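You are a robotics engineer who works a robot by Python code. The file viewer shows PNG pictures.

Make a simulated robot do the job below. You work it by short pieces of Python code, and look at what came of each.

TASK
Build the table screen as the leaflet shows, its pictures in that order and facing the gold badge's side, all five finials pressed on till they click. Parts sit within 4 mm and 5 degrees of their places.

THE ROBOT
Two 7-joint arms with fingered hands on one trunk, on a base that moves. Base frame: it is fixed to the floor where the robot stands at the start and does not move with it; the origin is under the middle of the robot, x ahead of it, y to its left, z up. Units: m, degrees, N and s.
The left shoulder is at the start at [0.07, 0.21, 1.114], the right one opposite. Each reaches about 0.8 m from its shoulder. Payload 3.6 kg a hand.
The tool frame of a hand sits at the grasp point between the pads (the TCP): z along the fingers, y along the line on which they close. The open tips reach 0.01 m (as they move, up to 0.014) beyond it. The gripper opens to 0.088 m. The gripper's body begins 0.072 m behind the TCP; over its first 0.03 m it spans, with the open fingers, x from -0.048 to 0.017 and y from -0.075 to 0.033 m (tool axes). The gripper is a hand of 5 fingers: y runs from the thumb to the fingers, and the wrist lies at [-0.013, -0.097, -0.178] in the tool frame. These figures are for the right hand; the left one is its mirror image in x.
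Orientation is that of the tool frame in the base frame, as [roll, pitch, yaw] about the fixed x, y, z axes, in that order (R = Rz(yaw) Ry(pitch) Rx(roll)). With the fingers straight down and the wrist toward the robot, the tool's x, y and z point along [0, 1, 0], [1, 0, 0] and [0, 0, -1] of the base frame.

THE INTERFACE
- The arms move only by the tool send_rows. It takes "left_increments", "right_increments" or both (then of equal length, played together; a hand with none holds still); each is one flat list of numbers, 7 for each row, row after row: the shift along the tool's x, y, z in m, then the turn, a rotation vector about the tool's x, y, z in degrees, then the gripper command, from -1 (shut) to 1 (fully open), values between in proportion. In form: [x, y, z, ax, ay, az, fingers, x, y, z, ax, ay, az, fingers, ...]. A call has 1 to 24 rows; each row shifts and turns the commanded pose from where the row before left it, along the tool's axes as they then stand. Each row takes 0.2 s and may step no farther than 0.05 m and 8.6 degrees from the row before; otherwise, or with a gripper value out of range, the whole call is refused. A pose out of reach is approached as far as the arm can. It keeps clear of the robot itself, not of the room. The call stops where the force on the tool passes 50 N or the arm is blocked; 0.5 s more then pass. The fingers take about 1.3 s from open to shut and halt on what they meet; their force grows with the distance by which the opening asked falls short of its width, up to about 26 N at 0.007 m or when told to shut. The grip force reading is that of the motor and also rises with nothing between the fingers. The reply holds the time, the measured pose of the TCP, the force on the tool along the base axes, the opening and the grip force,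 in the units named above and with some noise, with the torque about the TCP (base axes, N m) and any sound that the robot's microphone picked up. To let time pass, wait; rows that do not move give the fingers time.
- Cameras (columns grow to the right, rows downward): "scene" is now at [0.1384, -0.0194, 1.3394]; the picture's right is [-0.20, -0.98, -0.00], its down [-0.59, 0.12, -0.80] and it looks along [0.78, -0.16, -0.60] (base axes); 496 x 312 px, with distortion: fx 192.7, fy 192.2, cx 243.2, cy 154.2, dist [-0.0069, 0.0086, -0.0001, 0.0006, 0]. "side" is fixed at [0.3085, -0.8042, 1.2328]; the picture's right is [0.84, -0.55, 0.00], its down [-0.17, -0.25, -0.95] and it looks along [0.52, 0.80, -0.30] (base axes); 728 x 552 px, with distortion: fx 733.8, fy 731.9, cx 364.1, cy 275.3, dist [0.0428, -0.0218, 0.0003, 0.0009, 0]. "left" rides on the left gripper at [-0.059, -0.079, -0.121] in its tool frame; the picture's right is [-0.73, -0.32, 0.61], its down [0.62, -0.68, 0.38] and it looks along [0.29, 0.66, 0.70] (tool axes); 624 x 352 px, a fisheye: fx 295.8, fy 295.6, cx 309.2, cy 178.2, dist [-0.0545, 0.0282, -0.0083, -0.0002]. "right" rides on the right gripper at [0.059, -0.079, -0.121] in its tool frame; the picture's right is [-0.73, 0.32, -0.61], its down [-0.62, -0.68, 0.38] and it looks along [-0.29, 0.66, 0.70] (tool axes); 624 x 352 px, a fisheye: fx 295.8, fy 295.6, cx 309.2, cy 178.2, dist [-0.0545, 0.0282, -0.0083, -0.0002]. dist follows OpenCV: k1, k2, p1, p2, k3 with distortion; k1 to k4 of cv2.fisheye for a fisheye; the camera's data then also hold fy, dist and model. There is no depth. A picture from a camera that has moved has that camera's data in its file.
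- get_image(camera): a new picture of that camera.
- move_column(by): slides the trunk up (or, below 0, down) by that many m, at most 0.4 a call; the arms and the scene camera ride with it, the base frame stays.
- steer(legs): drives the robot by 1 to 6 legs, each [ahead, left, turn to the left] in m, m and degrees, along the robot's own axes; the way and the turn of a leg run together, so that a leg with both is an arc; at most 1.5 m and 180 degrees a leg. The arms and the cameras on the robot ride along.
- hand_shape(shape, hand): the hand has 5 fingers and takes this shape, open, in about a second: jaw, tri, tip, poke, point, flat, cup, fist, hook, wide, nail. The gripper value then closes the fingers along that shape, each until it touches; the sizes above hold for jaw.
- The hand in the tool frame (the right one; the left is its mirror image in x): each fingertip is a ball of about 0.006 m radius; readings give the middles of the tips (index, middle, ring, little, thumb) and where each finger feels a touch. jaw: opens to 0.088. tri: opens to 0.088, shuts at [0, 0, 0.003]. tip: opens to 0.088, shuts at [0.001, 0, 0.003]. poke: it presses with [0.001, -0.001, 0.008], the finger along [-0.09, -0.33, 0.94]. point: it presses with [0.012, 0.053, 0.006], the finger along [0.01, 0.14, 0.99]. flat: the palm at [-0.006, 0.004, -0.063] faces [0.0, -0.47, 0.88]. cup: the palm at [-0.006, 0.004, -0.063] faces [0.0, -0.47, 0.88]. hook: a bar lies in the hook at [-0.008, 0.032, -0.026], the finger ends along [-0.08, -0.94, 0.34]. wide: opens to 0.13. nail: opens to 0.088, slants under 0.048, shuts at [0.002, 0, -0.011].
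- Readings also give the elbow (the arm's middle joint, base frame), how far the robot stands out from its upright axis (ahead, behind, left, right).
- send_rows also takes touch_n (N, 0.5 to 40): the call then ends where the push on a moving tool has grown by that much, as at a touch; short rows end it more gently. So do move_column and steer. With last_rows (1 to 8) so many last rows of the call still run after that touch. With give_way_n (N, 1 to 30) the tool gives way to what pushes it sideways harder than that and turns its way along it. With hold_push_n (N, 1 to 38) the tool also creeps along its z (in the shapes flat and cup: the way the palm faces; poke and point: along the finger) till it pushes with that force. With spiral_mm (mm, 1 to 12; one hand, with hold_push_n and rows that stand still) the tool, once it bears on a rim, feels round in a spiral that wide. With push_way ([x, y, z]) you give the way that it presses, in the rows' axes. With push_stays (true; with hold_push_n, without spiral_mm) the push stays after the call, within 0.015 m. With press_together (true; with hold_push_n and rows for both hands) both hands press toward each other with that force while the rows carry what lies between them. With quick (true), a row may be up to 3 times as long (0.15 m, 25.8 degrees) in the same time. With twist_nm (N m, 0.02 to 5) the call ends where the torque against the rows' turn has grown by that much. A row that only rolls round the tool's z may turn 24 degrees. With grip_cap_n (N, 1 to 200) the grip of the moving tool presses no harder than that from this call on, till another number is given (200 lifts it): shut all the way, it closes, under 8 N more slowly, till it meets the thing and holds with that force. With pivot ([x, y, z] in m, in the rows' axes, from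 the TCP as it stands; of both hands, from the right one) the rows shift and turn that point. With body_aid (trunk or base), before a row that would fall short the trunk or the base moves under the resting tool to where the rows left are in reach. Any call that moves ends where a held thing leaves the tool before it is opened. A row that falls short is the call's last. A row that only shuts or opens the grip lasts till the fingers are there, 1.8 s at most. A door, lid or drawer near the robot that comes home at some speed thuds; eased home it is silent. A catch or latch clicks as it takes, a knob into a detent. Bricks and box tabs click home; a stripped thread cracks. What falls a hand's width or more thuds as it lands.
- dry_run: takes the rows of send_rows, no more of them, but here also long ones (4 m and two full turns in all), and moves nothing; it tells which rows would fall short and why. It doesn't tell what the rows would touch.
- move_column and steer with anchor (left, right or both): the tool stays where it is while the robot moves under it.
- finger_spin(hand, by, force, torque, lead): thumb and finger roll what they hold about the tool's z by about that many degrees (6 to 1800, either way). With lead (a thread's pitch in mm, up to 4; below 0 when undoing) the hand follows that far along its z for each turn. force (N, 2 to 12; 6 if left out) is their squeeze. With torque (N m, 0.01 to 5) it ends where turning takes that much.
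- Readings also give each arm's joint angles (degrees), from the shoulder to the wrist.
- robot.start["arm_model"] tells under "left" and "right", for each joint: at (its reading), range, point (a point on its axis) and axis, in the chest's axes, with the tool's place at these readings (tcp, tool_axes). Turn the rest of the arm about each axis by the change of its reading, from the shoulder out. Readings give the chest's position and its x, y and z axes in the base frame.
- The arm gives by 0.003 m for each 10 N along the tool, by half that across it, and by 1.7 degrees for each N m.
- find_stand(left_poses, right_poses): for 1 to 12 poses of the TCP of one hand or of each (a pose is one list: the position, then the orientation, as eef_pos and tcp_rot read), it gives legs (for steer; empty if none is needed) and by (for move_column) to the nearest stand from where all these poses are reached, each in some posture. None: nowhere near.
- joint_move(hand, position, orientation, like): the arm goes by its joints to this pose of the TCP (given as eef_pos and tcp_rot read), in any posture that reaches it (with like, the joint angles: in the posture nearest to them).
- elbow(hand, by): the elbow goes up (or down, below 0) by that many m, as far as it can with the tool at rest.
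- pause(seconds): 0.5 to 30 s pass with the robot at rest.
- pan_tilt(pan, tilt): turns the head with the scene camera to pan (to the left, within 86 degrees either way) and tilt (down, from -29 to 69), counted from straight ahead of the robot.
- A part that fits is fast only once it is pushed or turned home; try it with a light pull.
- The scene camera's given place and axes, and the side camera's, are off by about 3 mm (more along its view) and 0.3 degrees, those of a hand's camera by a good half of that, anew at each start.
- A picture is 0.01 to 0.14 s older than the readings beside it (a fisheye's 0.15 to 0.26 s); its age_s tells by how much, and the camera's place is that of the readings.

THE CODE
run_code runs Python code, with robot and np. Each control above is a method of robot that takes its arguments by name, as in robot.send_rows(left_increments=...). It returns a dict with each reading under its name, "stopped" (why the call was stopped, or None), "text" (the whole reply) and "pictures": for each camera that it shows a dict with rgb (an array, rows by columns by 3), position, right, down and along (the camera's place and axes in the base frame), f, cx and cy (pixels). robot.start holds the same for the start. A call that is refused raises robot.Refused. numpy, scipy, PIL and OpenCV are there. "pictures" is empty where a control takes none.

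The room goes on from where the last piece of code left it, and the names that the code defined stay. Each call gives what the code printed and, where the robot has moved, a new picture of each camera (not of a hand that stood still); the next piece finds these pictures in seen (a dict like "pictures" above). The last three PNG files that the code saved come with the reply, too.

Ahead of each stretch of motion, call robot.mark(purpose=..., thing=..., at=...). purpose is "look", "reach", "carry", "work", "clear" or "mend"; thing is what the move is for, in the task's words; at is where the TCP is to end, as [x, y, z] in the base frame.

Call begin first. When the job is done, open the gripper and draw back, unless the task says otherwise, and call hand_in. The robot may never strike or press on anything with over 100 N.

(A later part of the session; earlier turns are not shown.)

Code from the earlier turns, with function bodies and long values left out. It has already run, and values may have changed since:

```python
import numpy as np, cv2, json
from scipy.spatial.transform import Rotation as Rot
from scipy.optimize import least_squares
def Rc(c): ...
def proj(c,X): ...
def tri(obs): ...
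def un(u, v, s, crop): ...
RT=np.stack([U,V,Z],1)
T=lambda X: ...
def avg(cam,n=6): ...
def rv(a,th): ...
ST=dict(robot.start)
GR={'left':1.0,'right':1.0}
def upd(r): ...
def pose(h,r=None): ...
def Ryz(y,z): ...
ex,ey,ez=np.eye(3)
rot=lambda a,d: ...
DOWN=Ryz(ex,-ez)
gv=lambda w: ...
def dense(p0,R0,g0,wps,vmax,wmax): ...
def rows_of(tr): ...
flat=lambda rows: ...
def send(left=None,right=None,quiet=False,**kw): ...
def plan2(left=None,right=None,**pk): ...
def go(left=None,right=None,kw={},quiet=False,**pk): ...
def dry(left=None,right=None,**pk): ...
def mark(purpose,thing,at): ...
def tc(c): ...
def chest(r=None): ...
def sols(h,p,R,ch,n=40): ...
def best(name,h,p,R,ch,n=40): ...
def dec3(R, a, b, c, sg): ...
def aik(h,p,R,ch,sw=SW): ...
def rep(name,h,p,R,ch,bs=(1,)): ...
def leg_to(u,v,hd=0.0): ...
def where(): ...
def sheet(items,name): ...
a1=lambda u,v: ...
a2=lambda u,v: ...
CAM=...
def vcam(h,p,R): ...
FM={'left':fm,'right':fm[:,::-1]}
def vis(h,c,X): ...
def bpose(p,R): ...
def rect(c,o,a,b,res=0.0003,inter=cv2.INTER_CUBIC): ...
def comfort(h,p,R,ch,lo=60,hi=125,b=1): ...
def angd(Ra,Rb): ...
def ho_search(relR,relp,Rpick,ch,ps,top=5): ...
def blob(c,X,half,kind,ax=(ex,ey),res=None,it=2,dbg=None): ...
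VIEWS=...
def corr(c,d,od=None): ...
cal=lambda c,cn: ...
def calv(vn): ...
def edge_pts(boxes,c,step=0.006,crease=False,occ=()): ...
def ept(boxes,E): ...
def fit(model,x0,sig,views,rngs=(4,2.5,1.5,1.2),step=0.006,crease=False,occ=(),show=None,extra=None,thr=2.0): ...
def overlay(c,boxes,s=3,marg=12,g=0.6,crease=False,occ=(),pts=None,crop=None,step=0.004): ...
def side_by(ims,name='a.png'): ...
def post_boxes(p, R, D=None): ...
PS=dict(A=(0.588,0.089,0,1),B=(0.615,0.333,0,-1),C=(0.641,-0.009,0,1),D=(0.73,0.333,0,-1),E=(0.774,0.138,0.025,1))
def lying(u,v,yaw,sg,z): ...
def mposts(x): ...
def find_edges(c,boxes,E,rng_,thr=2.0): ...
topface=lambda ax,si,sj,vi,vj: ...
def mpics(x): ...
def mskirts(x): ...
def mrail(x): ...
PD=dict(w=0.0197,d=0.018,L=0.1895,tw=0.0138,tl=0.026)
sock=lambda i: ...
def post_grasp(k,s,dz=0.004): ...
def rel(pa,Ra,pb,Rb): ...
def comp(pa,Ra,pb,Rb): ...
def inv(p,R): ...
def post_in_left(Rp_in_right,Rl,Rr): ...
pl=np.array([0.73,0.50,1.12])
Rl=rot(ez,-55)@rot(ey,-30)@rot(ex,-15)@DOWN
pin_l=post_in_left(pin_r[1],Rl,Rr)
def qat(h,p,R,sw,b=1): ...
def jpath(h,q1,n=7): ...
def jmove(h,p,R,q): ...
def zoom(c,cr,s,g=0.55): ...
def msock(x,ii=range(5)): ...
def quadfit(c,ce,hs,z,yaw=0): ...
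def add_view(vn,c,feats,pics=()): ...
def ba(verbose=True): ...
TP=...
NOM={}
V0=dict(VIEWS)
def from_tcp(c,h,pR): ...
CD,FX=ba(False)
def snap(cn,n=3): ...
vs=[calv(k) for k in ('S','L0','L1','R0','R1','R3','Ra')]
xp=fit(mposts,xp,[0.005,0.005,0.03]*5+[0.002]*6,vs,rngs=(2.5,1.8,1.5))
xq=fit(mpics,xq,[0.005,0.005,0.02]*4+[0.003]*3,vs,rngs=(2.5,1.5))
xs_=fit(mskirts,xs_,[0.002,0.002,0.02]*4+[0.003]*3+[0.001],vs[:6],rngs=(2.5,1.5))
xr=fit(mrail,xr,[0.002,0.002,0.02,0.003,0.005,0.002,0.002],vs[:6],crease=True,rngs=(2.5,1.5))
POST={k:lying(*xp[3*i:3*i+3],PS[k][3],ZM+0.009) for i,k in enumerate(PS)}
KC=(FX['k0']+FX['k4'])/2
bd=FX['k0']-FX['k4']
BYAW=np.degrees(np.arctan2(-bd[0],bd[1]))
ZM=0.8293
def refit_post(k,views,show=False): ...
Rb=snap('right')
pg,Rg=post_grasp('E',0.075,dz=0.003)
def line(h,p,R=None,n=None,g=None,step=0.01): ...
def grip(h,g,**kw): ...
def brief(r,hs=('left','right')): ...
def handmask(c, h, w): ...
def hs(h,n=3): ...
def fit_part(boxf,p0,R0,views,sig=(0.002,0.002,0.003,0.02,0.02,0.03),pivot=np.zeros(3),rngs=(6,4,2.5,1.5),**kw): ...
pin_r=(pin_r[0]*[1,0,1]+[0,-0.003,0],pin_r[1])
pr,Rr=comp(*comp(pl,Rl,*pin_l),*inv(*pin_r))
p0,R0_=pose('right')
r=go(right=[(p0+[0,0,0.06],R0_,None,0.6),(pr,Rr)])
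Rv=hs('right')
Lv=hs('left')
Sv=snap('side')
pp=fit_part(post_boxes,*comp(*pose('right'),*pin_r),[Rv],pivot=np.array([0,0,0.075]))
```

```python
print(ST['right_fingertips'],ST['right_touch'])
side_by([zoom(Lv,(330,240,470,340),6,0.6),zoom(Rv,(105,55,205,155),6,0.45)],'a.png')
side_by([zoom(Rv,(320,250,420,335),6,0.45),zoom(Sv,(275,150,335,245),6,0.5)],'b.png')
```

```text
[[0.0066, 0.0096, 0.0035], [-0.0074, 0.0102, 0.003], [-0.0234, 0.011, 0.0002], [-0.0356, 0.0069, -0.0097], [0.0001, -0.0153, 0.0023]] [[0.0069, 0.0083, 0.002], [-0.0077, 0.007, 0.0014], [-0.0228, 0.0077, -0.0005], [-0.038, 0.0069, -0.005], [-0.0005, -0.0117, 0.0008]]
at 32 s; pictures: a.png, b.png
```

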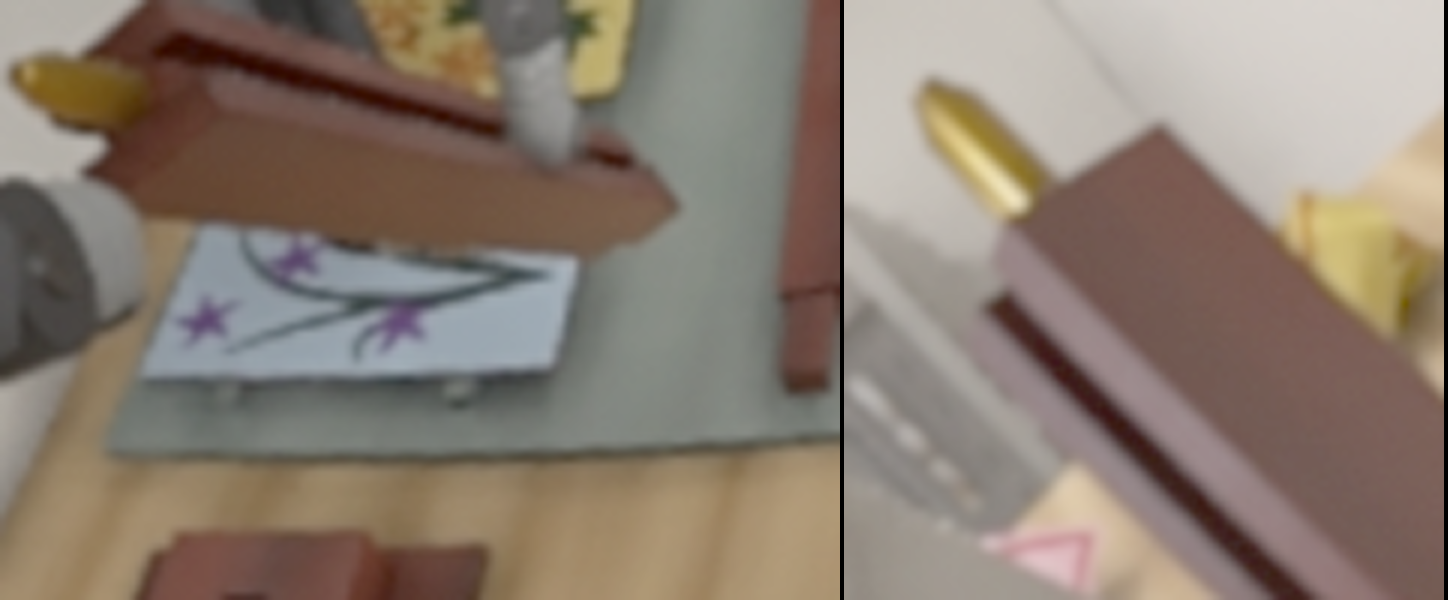

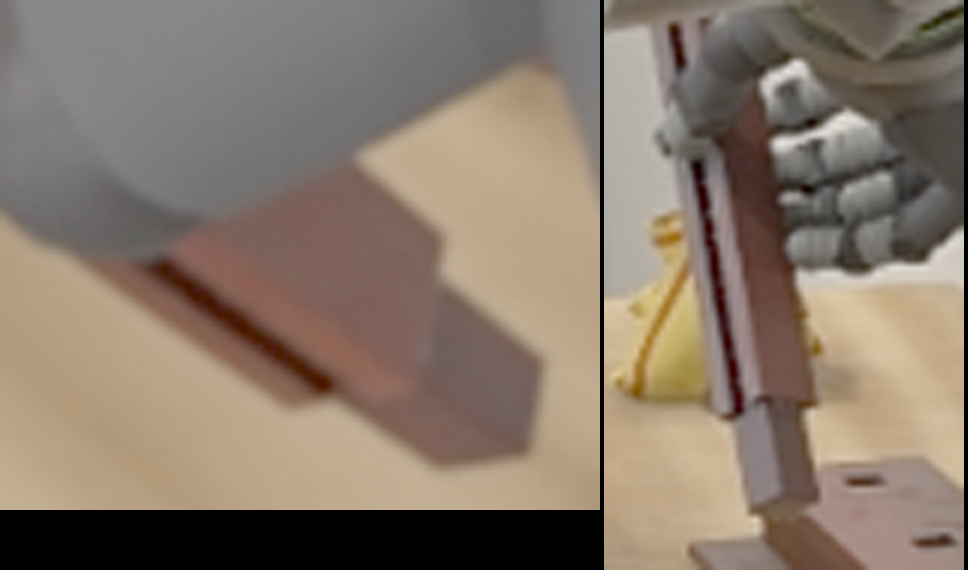

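```python
PD.update(g=0.006,gd=0.005,pl=0.024)
w,d,L,t,tl=PD['w'],PD['d'],PD['L'],PD['tw'],PD['tl']
ra=lambda u,v:un(u-844,v,6,(105,55));rb=lambda u,v:un(u,v,6,(320,250));la=lambda u,v:un(u,v,6,(330,240))
cor=[(Rv,ra(928,82),(0,0,L+.024)),(Lv,la(14,72),(0,0,L+.024)),(Rv,ra(1160,123),(-w/2,d/2,L)),(Rv,ra(1008,228),(w/2,d/2,L)),(Rv,ra(972,322),(w/2,-d/2,L)),
(Rv,rb(543,358),(-t/2,t/2,-tl)),(Rv,rb(528,452),(t/2,t/2,-tl)),(Rv,rb(440,468),(t/2,-t/2,-tl)),(Rv,rb(442,240),(-w/2,d/2,0)),(Rv,rb(288,407),(w/2,-d/2,0)),(Lv,la(680,207),(w/2,-d/2,0)),(Lv,la(212,92),(w/2,-d/2,L))]
def pnp(cor,p0,R0):
    def f(x): 
        R=R0@Rot.from_rotvec(x[3:]).as_matrix();return np.concatenate([proj(c,p0+x[:3]+R@np.array(X))-uv for c,uv,X in cor])
    s=least_squares(f,np.zeros(6),x_scale=[1e-3]*3+[1e-2]*3,loss='soft_l1');print('pnp',f(s.x).round(1));return p0+s.x[:3],R0@Rot.from_rotvec(s.x[3:]).as_matrix()
pp=pnp(cor,*pp);print(rel(*pose('right'),*pp))
def postH(p,R,D=None):
    D=D or PD;f=(D['d']-D['g'])/2;c=p+R[:,2]*D['L']/2
    def sel(sg):
        # long edges: outer ones if a face next to them shows, groove lips if the grooved face shows; end edges: outline only
        def s(ax,si,sj,vi,vj):
            if ax==2: return (vi or vj) if sj==sg else vi
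            if ax==0: return si==sg and (vi or vj)
            return vi!=vj
        return s
    return [(c+R[:,1]*sg*(D['d']-f)/2,R,np.array([D['w'],f,D['L']])/2,sel(sg)) for sg in (1,-1)]+[(p-R[:,2]*D['tl']/2,R,np.array([D['tw'],D['tw'],D['tl']])/2,lambda ax,si,sj,vi,vj:(vi or vj) and not(ax==0 and sj==1) and not(ax==1 and si==1)),(c,R,np.array([D['w']-2*D['gd'],D['g'],D['L']])/2,lambda *a:False)]
Sv['mask']=np.zeros((552,728),np.uint8);Sv['mask'][178:]=1;Sv['mask'][:195,303:]=0
Lv['mask'][:275,405:432]=0;Lv['mask'][:257,385:]=0
def md(x):
    D=dict(PD,w=x[6],d=x[7],L=x[8],tw=x[9],tl=x[10],g=x[11]);return postH(pp[0]+x[:3],pp[1]@Rot.from_rotvec(x[3:6]).as_matrix(),D)
x=fit(md,[0]*6+[w,d,L,t,tl,0.006],[0.001]*3+[0.01,0.01,0.04]+[0.001]*6,[Rv,Sv],rngs=(3,2,1.5),step=0.003);print(x,fit.sd,fit.info)
side_by([overlay(Rv,md(x),2),overlay(Lv,md(x),4),overlay(Sv,md(x),5)])
```

```text
pnp [-2.7 -0.5 -4.1 -0.8  1.5  0.3  0.3 -1.  -0.5  5.7  0.7 -0.5  0.3  0.7 -1.1  0.8  0.8 -1.3 -0.6  0.6 -0.7  1.   1.9  2.7]
(array([-0.0753, -0.005 ,  0.0037]), array([[ 0.0595, -0.0063,  0.9982],
       [-0.9955,  0.0739,  0.0598],
       [-0.0741, -0.9972, -0.0019]]))
[-0.0002 -0.0026  0.003  -0.007   0.0051  0.041   0.0203  0.0158  0.1878  0.013   0.0284  0.0054] [0.0001 0.0003 0.0005 0.0037 0.0028 0.0131 0.0003 0.0003 0.0006 0.0001 0.0006 0.0001] [(236, 0.12), (146, 0.27)]
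at 32 s; pictures: a.png
```

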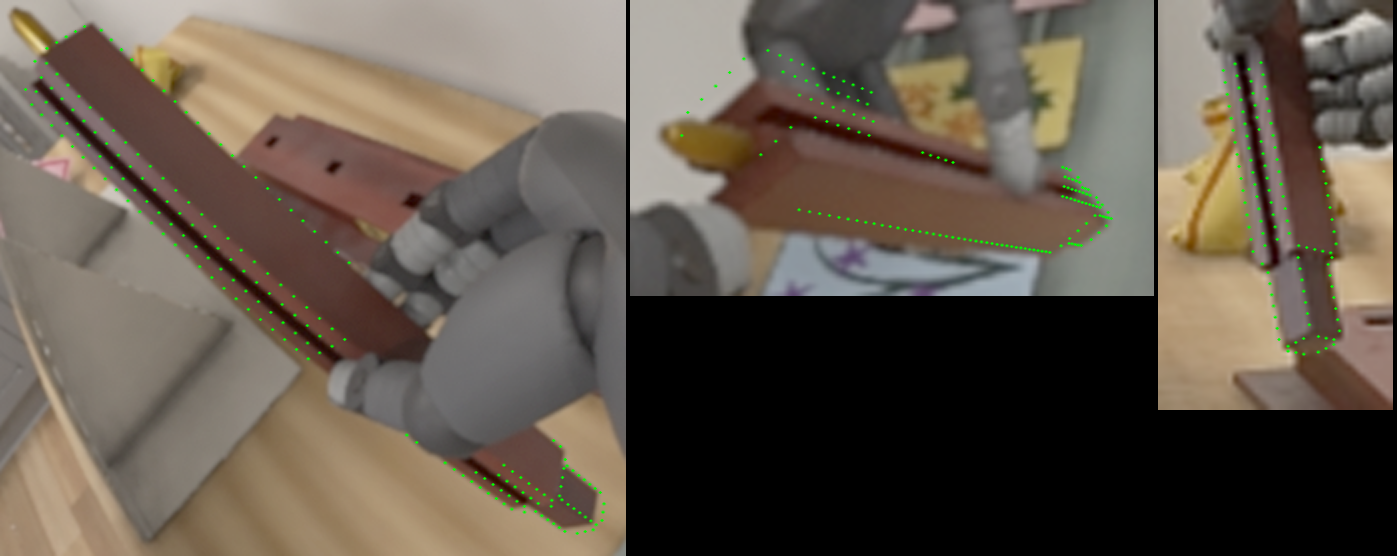

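```python
def marks(c,keys,s=3): return overlay(c,[],s,pts=[FX[k] for k in keys])
side_by([overlay(Lv,[],3,pts=[FX[k] for k in FX],crop=(340,140,600,352)),overlay(Rv,[],5,pts=[FX['k%d'%i] for i in range(5)],crop=(220,110,340,190))])
print(rel(*pose('left'),seen['left']['position']@RT,RT.T@Rc(seen['left']))[0] if 'left' in seen else None,pose('left')[0])
```

```text
[-0.0614 -0.078  -0.1209] [0.7253 0.5338 1.1702]
at 32 s; pictures: a.png
```

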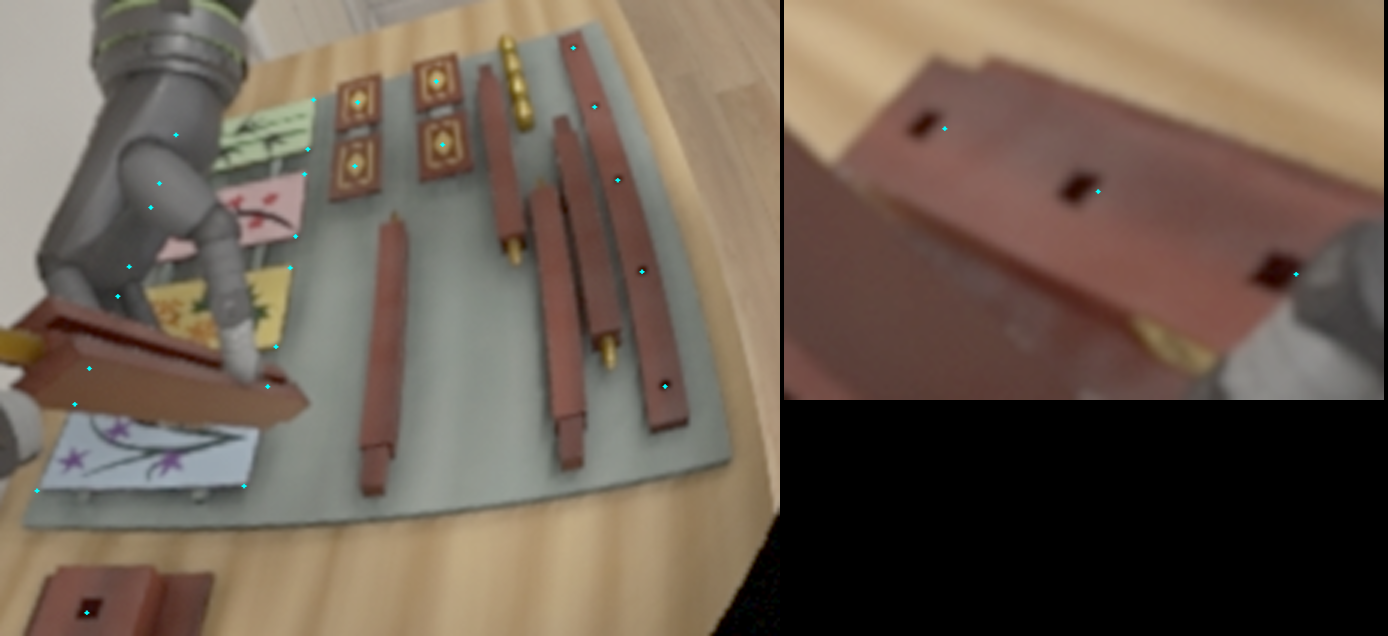

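```python
for h in ('right','left'):
    c=tc(robot.get_image(camera=h)['pictures'][h]);a,b=rel(*pose(h),c['position'],Rc(c))
    print(h,((a-NOM[h][0])*1000).round(1),(Rot.from_matrix(b@NOM[h][1].T).as_rotvec()*1000).round(1),c['age_s'])
r=robot.get_image(camera='side');print({k:v for k,v in r.items() if k!='pictures'})
r=robot.dry_run(right_increments=[0,0,0,0,0,0,-1]);print(r)
```

```text
right [0.4 1.1 1. ] [ 1.6  2.2 -3. ] 0.226
left [-2.4  1.   0.1] [-1.5  2.1  1.3] 0.225
{'stopped': None, 'text': 'taken', 'taken': ''}
{'stopped': None, 'text': 'every row is in reach\nright fingertips at the last pose, as now bent (base frame): [[0.85, 0.211, 1.04], [0.849, 0.203, 1.028], [0.849, 0.192, 1.017], [0.846, 0.177, 1.013], [0.825, 0.202, 1.04]]', 'every row is in reach': '', 'right fingertips at the last pose, as now bent (base frame)': [[0.85, 0.211, 1.04], [0.849, 0.203, 1.028], [0.849, 0.192, 1.017], [0.846, 0.177, 1.013], [0.825, 0.202, 1.04]], 'pictures': {}}
at 32 s; pictures: scene, side
```

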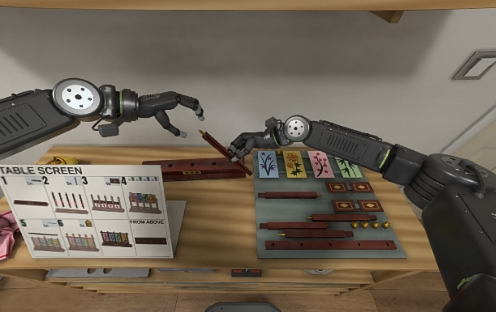

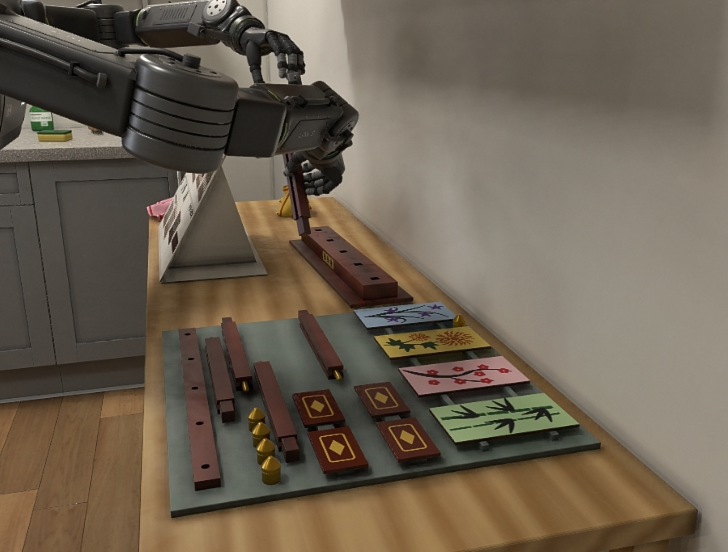

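```python
def rest(t=0.5): return upd(robot.pause(seconds=t))
rest()
m1,m2=Lv['mask'],Sv['mask']
Rv=hs('right');Lv=hs('left');Sv=snap('side');Lv['mask']=m1;Sv['mask']=m2
add_view('Lv',Lv,['h0','h1','h2','h3','h4','d0','d1','d2','d3','k4'],[]);add_view('Rv',Rv,['k0','k1'],[])
SN=(0.0006,0.0012);CD,FX=ba()
for h in NOM: CAM[h]=(NOM[h][0]+NOM[h][1]@CD[h][:3],NOM[h][1]@Rot.from_rotvec(CD[h][3:]).as_matrix())
def recal(c):
    k=cal(c['raw'],c['name']);k.update({a:c[a] for a in ('raw','name','mask') if a in c});return k
Rv,Lv,Sv=recal(Rv),recal(Lv),recal(Sv)
x=fit(md,[0]*6+[w,d,L,t,tl,0.006],[0.002]*3+[0.02,0.02,0.04]+[0.001]*6,[Rv,Sv,Lv],rngs=(6,4,3,2,1.5),step=0.003);print(x,fit.sd,fit.info)
side_by([overlay(Rv,md(x),2,pts=[FX['k0'],FX['k1']]),overlay(Lv,md(x),4),overlay(Sv,md(x),5)])
```

```text
cost 55.7 {'S': 0.1, 'L0': 0.08, 'R0': 0.1, 'L1': 0.13, 'R1': 0.12, 'L3': 0.11, 'R3': 0.09, 'C2': 0.17, 'Ra': 0.16, 'Lv': 0.16, 'Rv': 0.11}
side [-1.7  0.3  1.5 -1.   0.1  0.1] [1.4 1.1 1.5 1.4 1.5 1.6]
left [-1.2  0.9 -0.   2.3  2.   4.7] [0.9 0.8 0.8 1.2 1.2 1.2]
right [-1.  -1.3 -2.3  2.3  0.3 -0. ] [0.8 0.9 0.8 1.3 1.3 1.1]
N rms [0.46 0.45 0.84 0.49 0.47 0.61] k0,k4 [0.8522 0.7966 0.8555] [0.87   0.4447 0.8556] [0.0008 0.0008 0.0008]
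[0.0018 0.0031 0.0008 0.0107 0.0123 0.1356 0.0241 0.0143 0.191  0.0131 0.0284 0.005 ] [0.0001 0.0002 0.0003 0.0007 0.0006 0.0049 0.0001 0.0001 0.0004 0.0002 0.0004 0.0001] [(235, 0.15), (146, 0.31), (157, 0.47)]
at 32 s; pictures: scene, side, a.png
```

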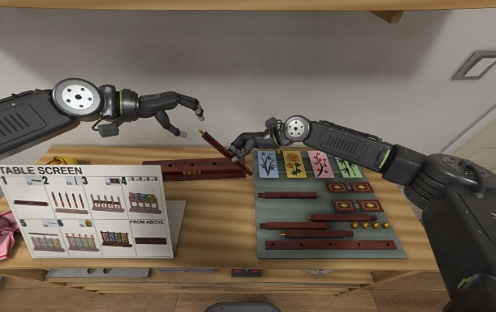

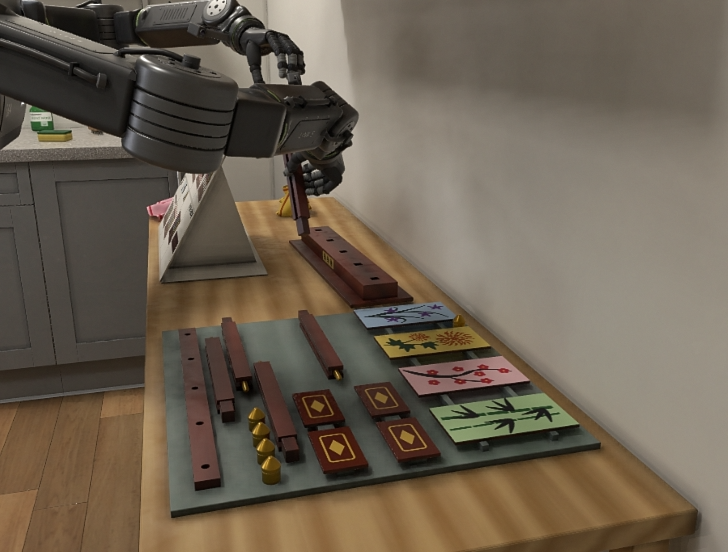

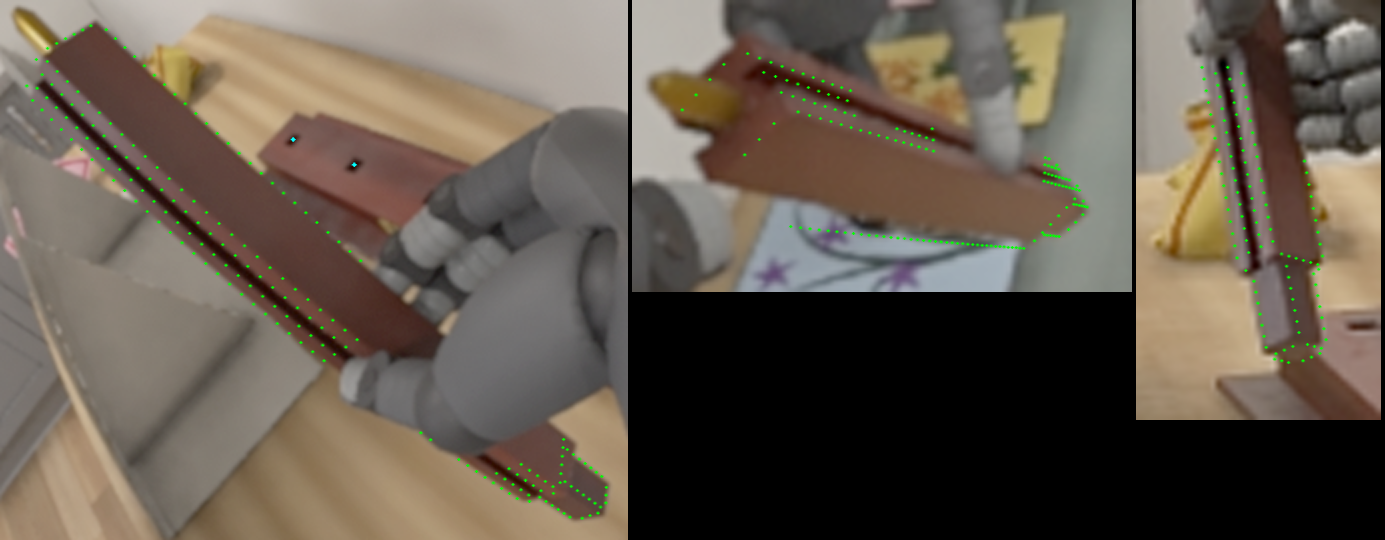

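```python
def gold(c,X,r=18):
    uv=proj(c,X);im=c['rgb'].astype(float);R_,G_,B_=im[...,0],im[...,1],im[...,2]
    s=((G_-B_)/(R_+G_+20)>0.24)&(G_>0.58*R_)&(G_<0.95*R_)
    n,lab,st,ce=cv2.connectedComponentsWithStats(cv2.morphologyEx(s.astype(np.uint8),cv2.MORPH_CLOSE,np.ones((3,3),np.uint8)))
    ok=[i for i in range(1,n) if st[i,4]>12 and np.linalg.norm(ce[i]-uv)<r]
    if not ok:return None
    i=min(ok,key=lambda i:np.linalg.norm(ce[i]-uv));return ce[i]
def aim(p,R,a_loc,b_loc,b_world):
    # turn (p,R) about its point a so that its point b lies toward b_world, and slide along to it
    a=p+R@a_loc;d0=R@(b_loc-a_loc);d1=b_world-a;ax=np.cross(d0,d1);M=rv(ax/np.linalg.norm(ax),np.arctan2(np.linalg.norm(ax),d0@d1))
    R=M@R;return b_world-R@b_loc,R
PD.update(w=0.020,d=0.018,L=0.19,tw=0.0138,tl=0.026,g=0.0056)
pinc=np.array([0,0,PD['L']+0.011]);X=pp[0]+pp[1]@pinc
X1,e=tri([(c,gold(c,X,25)) for c in (Rv,Lv)]);print(X1-X,e)
p1=aim(*pp,np.array([0,0,0.075]),pinc,X1)
p2=fit_part(postH,*p1,[Rv,Sv,Lv],pivot=np.array([0,0,0.1]),sig=(0.002,0.002,0.002,0.02,0.02,0.08),rngs=(4,3,2,1.5),step=0.003);print(rel(*pose('right'),*p2))
side_by([overlay(Rv,postH(*p2),2),overlay(Lv,postH(*p2),4),overlay(Sv,postH(*p2),5)])
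```

```text
[-0.0023 -0.0007  0.003 ] [array([-0.3,  2.1]), array([-1.7, -0.6])]
fit d [-0.2  0.1 -1.4] [-0.02 -0.03 -1.49] sd [0.04 0.05 0.09] [0.04 0.03 0.2 ] [(250, 0.26), (151, 0.35), (182, 0.36)]
(array([-0.0746, -0.0033,  0.0041]), array([[ 0.0378, -0.01  ,  0.9992],
       [-0.9982,  0.0465,  0.0382],
       [-0.0468, -0.9989, -0.0083]]))
at 32 s; pictures: a.png
```

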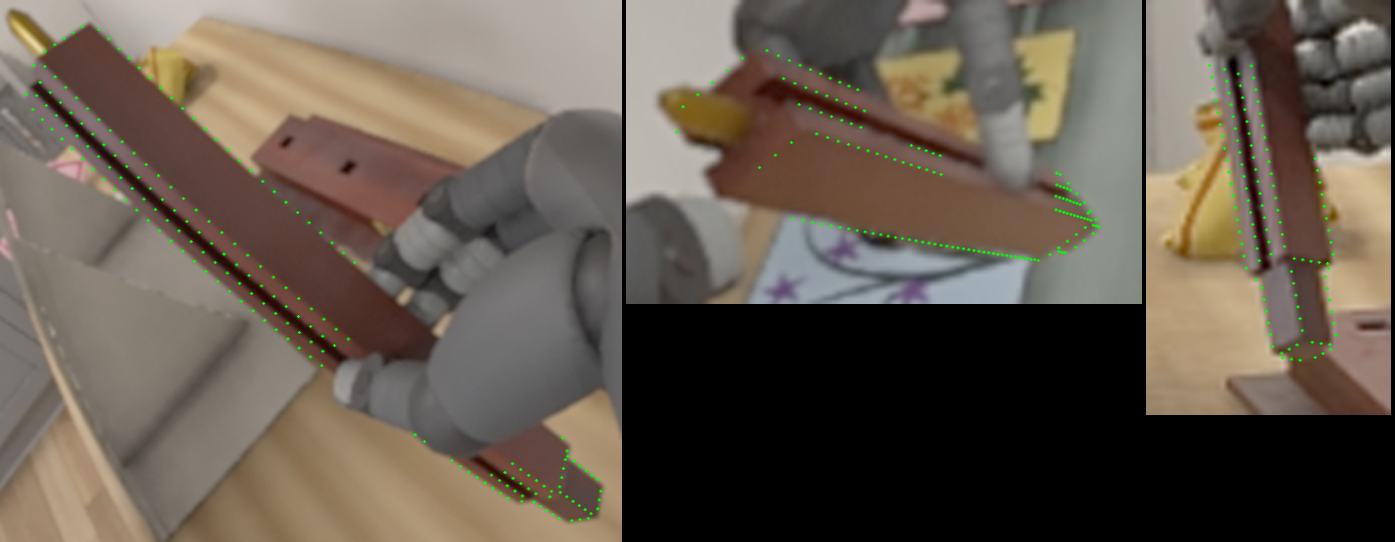

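```python
def fit(model,x0,sig,views,rngs=(4,2.5,1.5,1.2),step=0.006,crease=False,occ=(),extra=None,thr=2.0,vsig=None):
    n=len(x0);x0=np.array(x0,float);sig=np.array(sig,float)
    if vsig is not None:
        x0=np.r_[x0,np.zeros(6*len(views))];sig=np.r_[sig,np.ravel([[a]*3+[b]*3 for a,b in vsig])]
    VV=lambda x:views if vsig is None else [corr(c,x[n+6*i:n+6*i+6]) for i,c in enumerate(views)]
    x=x0.copy()
    for rg in rngs:
        bx=model(x[:n]);M=[]
        for c in VV(x):
            E=edge_pts(bx,c,step,crease,occ)
            M.append(find_edges(c,bx,E,rg,thr) if len(E) else None)
        def f(y,ret=False):
            xx=x0+y*sig;b=model(xx[:n]);r=[((proj(c,ept(b,m[0])[0])-m[1])*m[2]).sum(1)*(1 if ret else m[3]/0.35) for c,m in zip(VV(xx),M) if m is not None and len(m[0])]
            if ret:return r
            return np.concatenate(r+[y]*3+([extra(xx[:n])] if extra else []))
        s=least_squares(f,(x-x0)/sig,loss='soft_l1' if rg>2 else 'cauchy',f_scale=1.0 if rg<=2 else 1.5,max_nfev=15);x=x0+s.x*sig
    fit.sd=(np.sqrt(np.diag(np.linalg.pinv(s.jac.T@s.jac)))*sig)[:n]
    fit.info=[(len(r),round(float(np.median(abs(r))),2)) for r in f(s.x,True)];fit.M=M;fit.views=VV(x);fit.dv=x[n:].reshape(-1,6)
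    return x[:n]
pp=p2
x=fit(md,[0]*6+[0.02,0.018,0.19,0.0138,0.026,0.0056],[0.002]*3+[0.02,0.02,0.05]+[0.001]*6,[Rv,Sv,Lv],rngs=(2.5,2,1.5,1.5),step=0.003,vsig=[(1e-5,1e-5),(0.001,0.001),(0.001,0.001)]);print(x,fit.sd,fit.info,fit.dv)
side_by([overlay(c,md(x),s) for c,s in zip(fit.views,(2,5,4))])
```

```text
[-0.     -0.0013 -0.0005 -0.0019  0.0006  0.0034  0.0199  0.0174  0.1908  0.0134  0.0259  0.006 ] [0.0001 0.0002 0.0005 0.0008 0.0006 0.0037 0.0001 0.0001 0.0005 0.0001 0.0003 0.0001] [(251, 0.08), (147, 0.13), (179, 0.23)] [[-0.      0.      0.     -0.     -0.      0.    ]
 [ 0.0006 -0.0003  0.      0.0004  0.0016 -0.0194]
 [ 0.0003 -0.001  -0.0001  0.0001 -0.      0.0001]]
at 32 s; pictures: a.png
```

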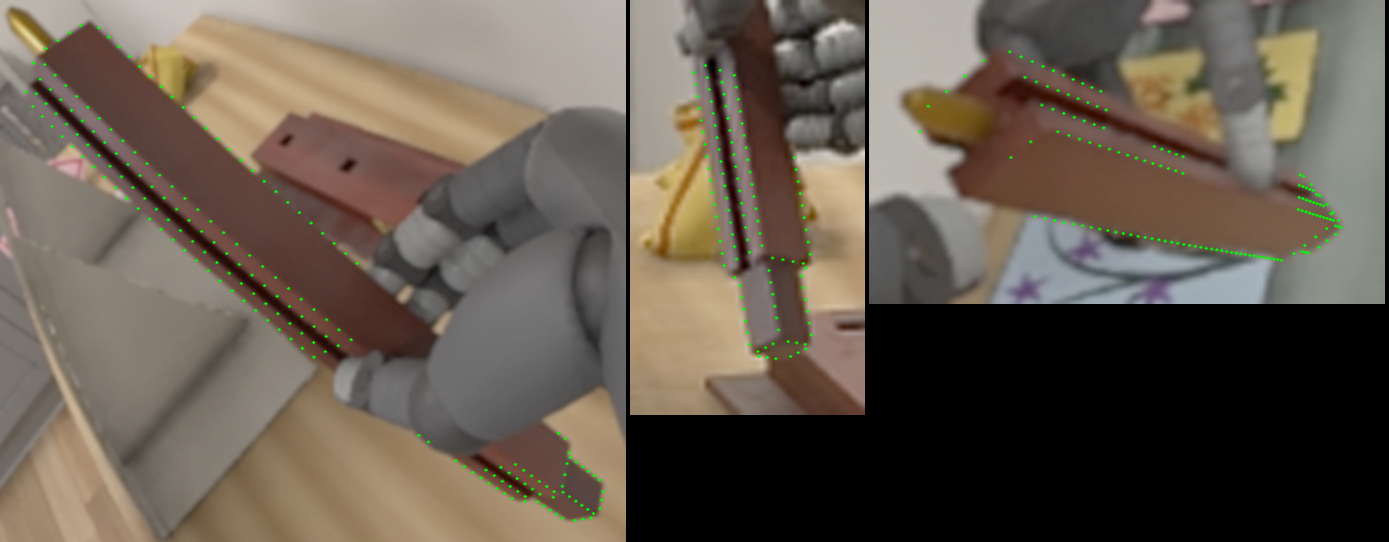

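```python
def fit(model,x0,sig,views,rngs=(4,2.5,1.5,1.2),step=0.006,crease=False,occ=(),extra=None,thr=2.0,vsig=None):
    n=len(x0);x0=np.array(x0,float);sig=np.array(sig,float)
    if vsig is not None:
        x0=np.r_[x0,np.zeros(6*len(views))];sig=np.r_[sig,np.ravel([[a]*3+[b]*3 for a,b in vsig])]
    VV=lambda x:views if vsig is None else [corr(c,x[n+6*i:n+6*i+6]) for i,c in enumerate(views)]
    y=np.zeros(len(x0))
    for rg in rngs:
        x=x0+y*sig;bx=model(x[:n]);M=[]
        for c in VV(x):
            E=edge_pts(bx,c,step,crease,occ)
            M.append(find_edges(c,bx,E,rg,thr) if len(E) else None)
        good=[m is not None and len(m[0])>0 for m in M]
        def f(y):
            xx=x0+y*sig;b=model(xx[:n]);return [((proj(c,ept(b,m[0])[0])-m[1])*m[2]).sum(1) for c,m,g in zip(VV(xx),M,good) if g]
        F=lambda y:np.concatenate(f(y))
        w0=np.concatenate([m[3] for m,g in zip(M,good) if g])/0.6
        r0=F(y);J=np.stack([(F(y+1e-2*e)-r0)/1e-2 for e in np.eye(len(y))],1);dy=np.zeros(len(y))
        for it in range(12):
            r=r0+J@dy;sc=max(0.35,rg*0.6*0.8**it);w=w0**2/(1+(r/sc)**2)
            H=J.T@(J*w[:,None])+np.eye(len(y));dy=np.linalg.solve(H,-J.T@(w*r0)-y)
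        y=y+dy
    x=x0+y*sig;fit.cov=(np.linalg.inv(H)*np.outer(sig,sig))[:n,:n];fit.sd=np.sqrt(np.diag(fit.cov));rr=f(y)
    fit.info=[(len(r),round(float(np.median(abs(r))),2)) for r in rr];fit.score=float((w0*0.6/(1+(np.concatenate(rr)/0.4)**2)).sum())
    fit.M=M;fit.views=VV(x);fit.dv=x[n:].reshape(-1,6)
    return x[:n]
PD.update(w=0.020,d=0.0177,L=0.19,tw=0.0136,tl=0.026,g=0.006)
p3=fit_part(postH,*p2,[Rv,Sv,Lv],pivot=np.array([0,0,0.1]),sig=(0.002,0.002,0.002,0.02,0.02,0.08),rngs=(3,2,1.5),step=0.003,vsig=[(0.0007,0.0015),(0.0007,0.0005),(0.0007,0.0015)]);print(fit.dv*1000)
def in_tool(c,cfit,part):
    # part pose in the tool frame of the hand that carries camera c, through the fitted camera place
    h=c['name'];return comp(*CAM[h],*rel(cfit['position'],Rc(cfit),*part))
p3l=comp(*pose('left'),*in_tool(Lv,fit.views[2],p3));print(p3l[0]-p3[0])
plg,Rlg=comp(*p3l,*inv(*pin_l));print(plg-pl,angd(Rlg,Rl))
mark('reach','post',plg)
r=go(left=[(plg-Rlg[:,2]*0.035,Rlg,gv(0.034)),(plg,Rlg,gv(0.032),0.4)],vmax=0.025)
r=grip('left',-1);print(r['left_fingertips'],r['left_touch']);brief(r,['right'])
```

```text
fit d [ 0.3  0.6 -0.3] [-0.07 -0.07  0.11] sd [0.48 0.5  0.52] [0.09 0.07 0.25] [(251, 0.17), (148, 0.3), (178, 0.26)]
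[[-0.0093 -0.1112  0.3589 -0.1375 -0.616   1.3009]
 [ 0.0321  0.2299 -0.0124 -0.1253 -0.0206 -0.169 ]
 [-0.0208 -0.4203 -0.1677  0.8271  0.1689 -0.2987]]
[ 0.0003  0.0004 -0.0006]
[0.0041 0.0013 0.0007] 3.3965337264410738
t=34.2 stop=None
 l p=[0.7361 0.5008 1.1223] y=[ 0.538 -0.686  0.49 ] z=[ 0.04  -0.56  -0.828] F=[ 0.   0.5 -0.2] w=0.0330 gf=0  el=[0.48 0.88 1.24] q=83 61 -89 112 124 -24 -26
t=35.6 stop=None
 l p=[0.7362 0.5007 1.1222] y=[ 0.538 -0.686  0.49 ] z=[ 0.04  -0.56  -0.828] F=[-0.1 -0.3  0.3] w=0.0114 gf=26 xx--x el=[0.48 0.88 1.24] q=83 61 -89 112 124 -24 -26
 {'left_mean force': [-0.13, 0.24, 0.07]}
[[-0.0039, 0.012, 0.0041], [0.0108, 0.0131, 0.0032], [0.0237, 0.0065, 0.0001], [0.0353, 0.0091, -0.0102], [-0.0003, -0.0122, 0.0019]] [[-0.0037, 0.009, 0.0035], [0.0088, 0.0094, 0.0034], None, None, [-0.0004, -0.0084, 0.0026]]
t=35.6 stop=None
 r p=[0.7415 0.4438 1.0388] y=[ 0.865  0.451 -0.219] z=[-0.496  0.705 -0.507] F=[-0.4  0.1 -0.5] w=0.0107 gf=25 xxx-x el=[0.56 0.05 1.17] q=70 36 -82 92 111 -38 35
 {'right_mean force': [-0.12, -0.3, -0.59]}
at 36 s; pictures: scene, left, side
```

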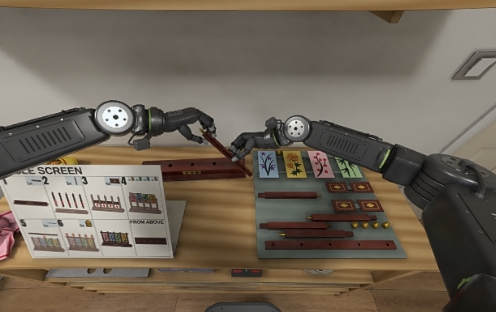

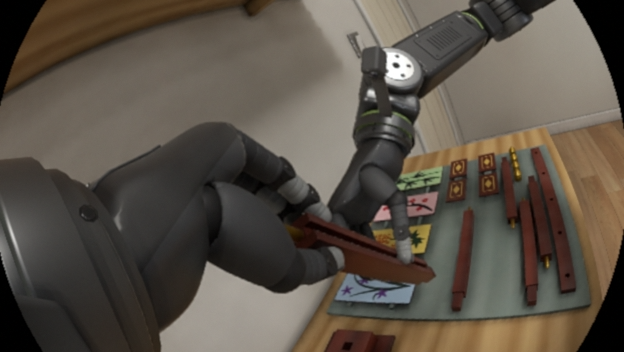

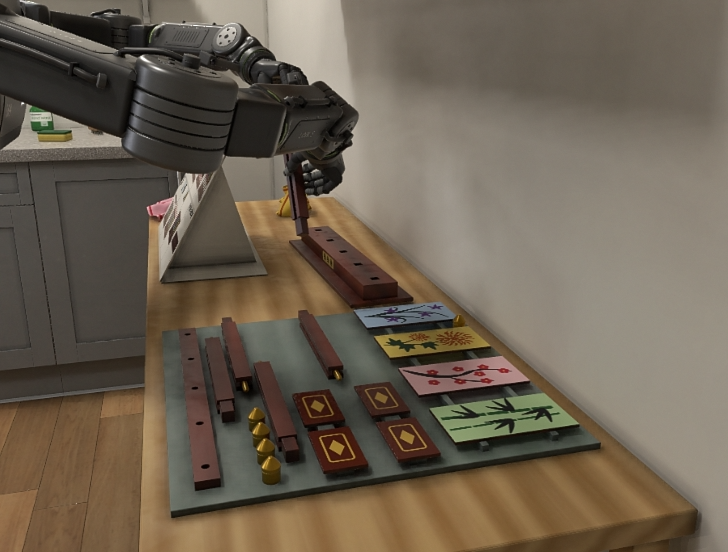

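```python
KC=(FX['k0']+FX['k4'])/2;bd=FX['k0']-FX['k4'];BYAW=np.degrees(np.arctan2(-bd[0],bd[1]));RBASE=rot(ez,BYAW);print(KC,BYAW)
Z0=lambda h,n=2:[[0,0,0,0,0,0,GR[h]]]*n
def go(left=None,right=None,kw={},quiet=False,settle=0,**pk):
    tr=plan2(left,right,**pk);rw={h:rows_of(t) for h,t in tr.items()}
    for h in rw: rw[h]+=[[0,0,0,0,0,0,rw[h][-1][6]]]*settle
    return send(**rw,quiet=quiet,**kw)
mark('carry','post',sock(0)+[0,0,0.215])
r=grip('right',gv(0.036),quiet=True)
pR,RR=pose('right');pL,RL=pose('left')
Rk=RBASE@DOWN;pk=sock(0)+[0,0,PD['tl']+0.014]-Rk@pin_l[0]
pgB,RgB=post_grasp('B',0.015,dz=0.003)
r=go(left=[(pL+RR[:,2]*0.025,RL,None,0.4),(pk+[-0.01,-0.03,0.035],Rk),(pk,Rk,None,0.5)],right=[(pR-RR[:,2]*0.04,RR,None,0.5),(pgB+[0,0,0.07],RgB,gv(0.032))],settle=2)
Lv=hs('left');Sv=snap('side')
pp=comp(*pose('left'),*pin_l)
side_by([overlay(Lv,postH(*pp)+msock([*KC,np.radians(BYAW),0.0145,0.0145]),4),overlay(Sv,postH(*pp)+msock([*KC,np.radians(BYAW),0.0145,0.0145]),4)])
```

```text
[0.8611 0.6206 0.8556] 2.902970573971378
t=40.5 stop=None
 l p=[0.8516 0.7933 1.07  ] y=[ 0.999  0.049 -0.002] z=[-0.002 -0.    -1.   ] F=[ 1.  -0.1  0.4] w=0.0097 gf=25 xx--x el=[0.47 0.88 1.29] q=104 62 -111 85 78 -49 33
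 r p=[0.6145 0.3183 0.9089] y=[ 1.    -0.005  0.002] z=[ 0.002  0.003 -1.   ] F=[-0.8  0.1  0. ] w=0.0326 gf=0  el=[0.57 0.05 1.22] q=86 34 -126 134 23 -81 118
 {'left_mean force': [0.41, -0.28, -0.07], 'right_mean force': [0.27, -0.34, -0.44]}
at 40 s; pictures: scene, right, left, side, a.png
```

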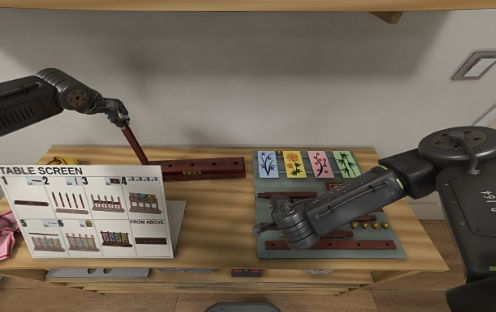

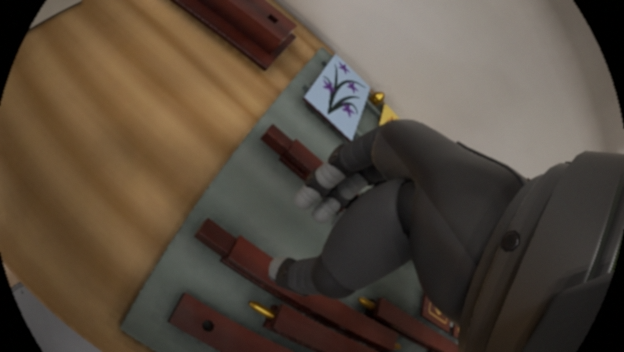

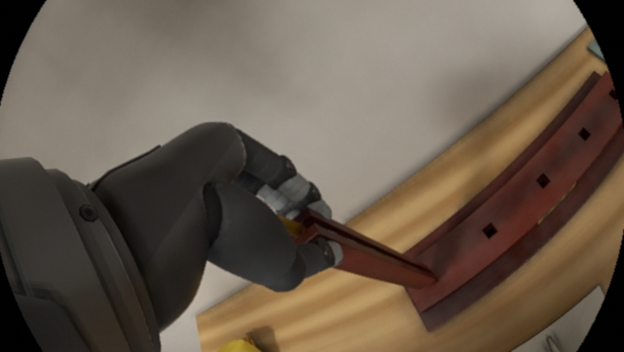

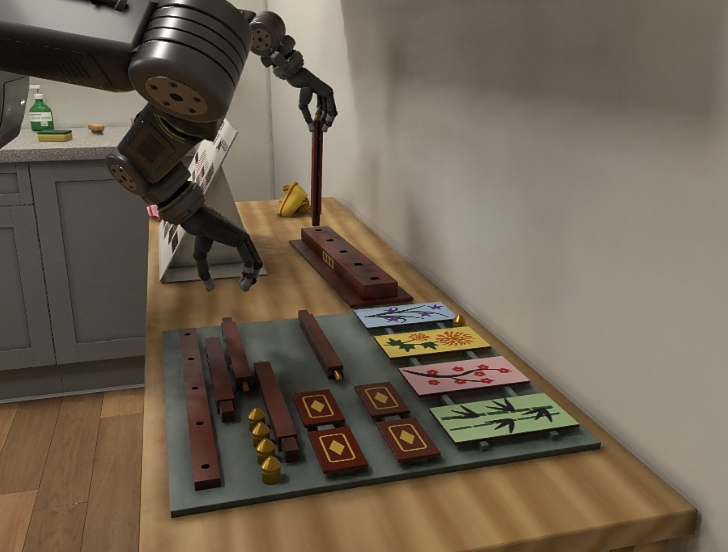

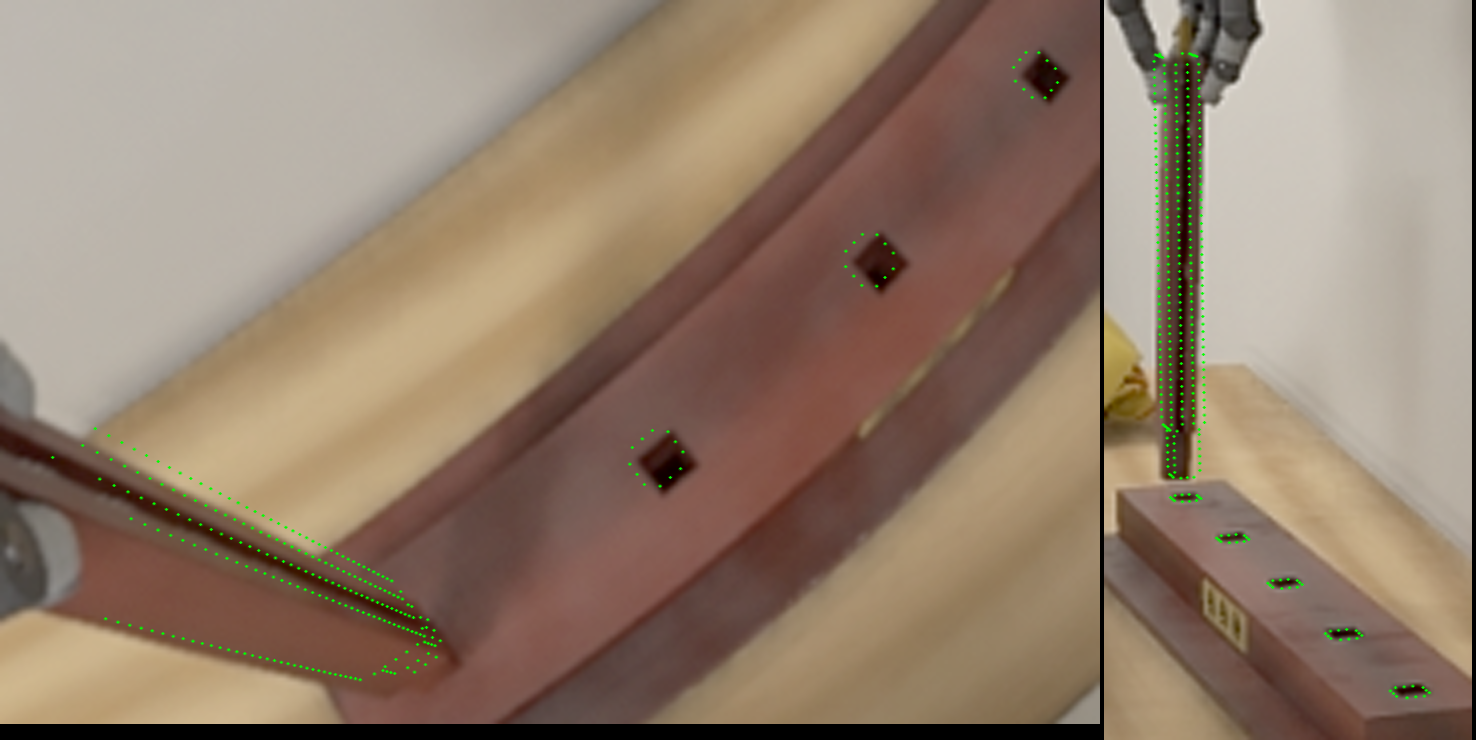

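```python
print(ST['left_fingertips'],ST['left_touch'])
SOCK=lambda ii:msock([*KC,np.radians(BYAW),0.0145,0.0145],ii)
def lock_view(c,static,rngs=(5,3,2),vs_=(0.0015,0.003),occ=(),step=0.002):
    fit(lambda x:static,[0.],[1.],[c],rngs=rngs,step=step,vsig=[vs_],occ=occ);k=fit.views[0];return k
def post_vs_socket(i,h,pin,views,free,sig=(0.002,0.002,0.002,0.02,0.02,0.04),rngs=(3,2,1.5,1.2),piv=0.175,show=True,multi=True):
    p0,R0=comp(*pose(h),*pin);st=SOCK(free)
    vv=[lock_view(c,st,vs_=(0.0015,0.003) if c['name']!='side' else (0.001,0.0005),occ=postH(p0,R0)) for c in views]
    own=[j for j,c in enumerate(views) if c['name']==h]
    if own:
        c=vv[own[0]];p0,R0=comp(c['position'],Rc(c),*rel(*CAM[h],*pin))
    pv=np.array([0,0,piv])
    def P_(x):
        R=R0@Rot.from_rotvec(x[3:]).as_matrix();return p0+R0@(x[:3]+pv)-R@pv,R
    best=None
    for a,b in ([(0,0),(.015,0),(-.015,0),(0,.015),(0,-.015)] if multi else [(0,0)]):
        x=fit(lambda x:postH(*P_(x))+st,[0,0,0,a,b,0],sig,vv,rngs=rngs,step=0.003,vsig=[(0.0015,0.003) if c['name']!='side' else (0.0007,0.0005) for c in vv])
        if best is None or fit.score>best[0]:best=(fit.score,x,fit.views,fit.info,fit.cov)
    sc,x,fv,info,cov=best;p,R=P_(x);tip=lambda x:(lambda p,R:RBASE.T@(p-R[:,2]*PD['tl']-sock(i)))(*P_(x))
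    J=np.stack([(tip(x+1e-5*e)-tip(x))/1e-5 for e in np.eye(6)],1)
    Rt=RBASE@np.round(RBASE.T@R)
    print('tenon end - socket mm',(tip(x)*1000).round(2),'sd',(np.sqrt(np.diag(J@cov@J.T))*1000).round(2),'tilt deg',Rot.from_matrix(RBASE.T@R@Rt.T@RBASE).as_rotvec(degrees=True).round(2),info,'score %.0f'%sc)
    if own:print(' in tool',in_tool(views[own[0]],fv[own[0]],(p,R))[0])
    if show:side_by([overlay(c,postH(p,R)[-2:-1]+SOCK([i]),8,marg=22,step=0.002) for c in fv]+[overlay(c,postH(p,R),3) for c in fv])
    return p,R,Rt
p,R,Rt=post_vs_socket(0,'left',pin_l,[Lv,Sv],range(5))
```

```text
[[-0.0058, 0.0116, 0.0038], [0.0073, 0.0119, 0.003], [0.0229, 0.005, 0.0011], [0.0363, 0.0072, -0.01], [-0.0013, -0.0127, 0.002]] [[-0.0063, 0.0088, 0.0041], [0.0061, 0.0096, 0.0032], None, None, [-0.0005, -0.0089, 0.0019]]
tenon end - socket mm [-6.99 -5.49 11.76] sd [0.34 0.44 0.39] tilt deg [-1.42  2.66  0.7 ] [(281, 0.15), (432, 0.16)] score 505
 in tool [-0.0036 -0.0079  0.1769]
at 40 s; pictures: a.png
```

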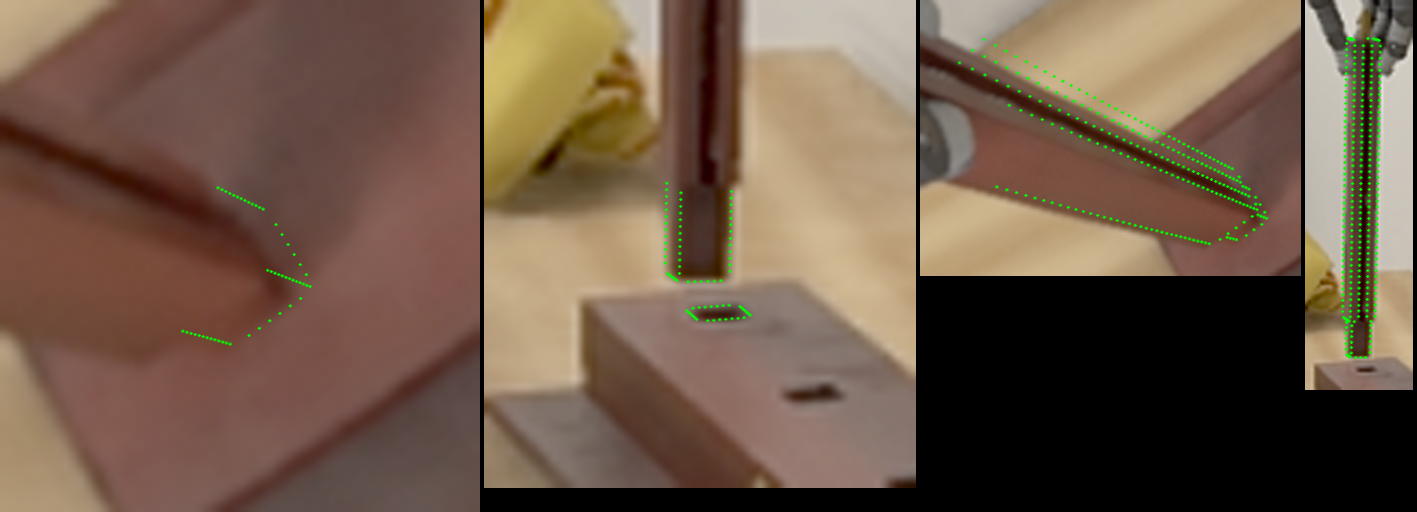

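```python
def zc_(c,cr,s,lo=1,hi=85):
    a=c['rgb'][cr[1]:cr[3],cr[0]:cr[2]].astype(np.float32);l=np.percentile(a,lo,axis=(0,1));h_=np.percentile(a,hi,axis=(0,1))
    a=np.clip((a-l)/(h_-l),0,1)**0.8*255
    return np.clip(cv2.resize(a,None,fx=s,fy=s,interpolation=cv2.INTER_CUBIC),0,255).astype(np.uint8)
Lv=hs('left',8)
side_by([zc_(Lv,(285,200,450,300),7,1,70),zc_(Sv,(300,110,335,240),6,1,40)])
```

```text
at 40 s; pictures: a.png
```

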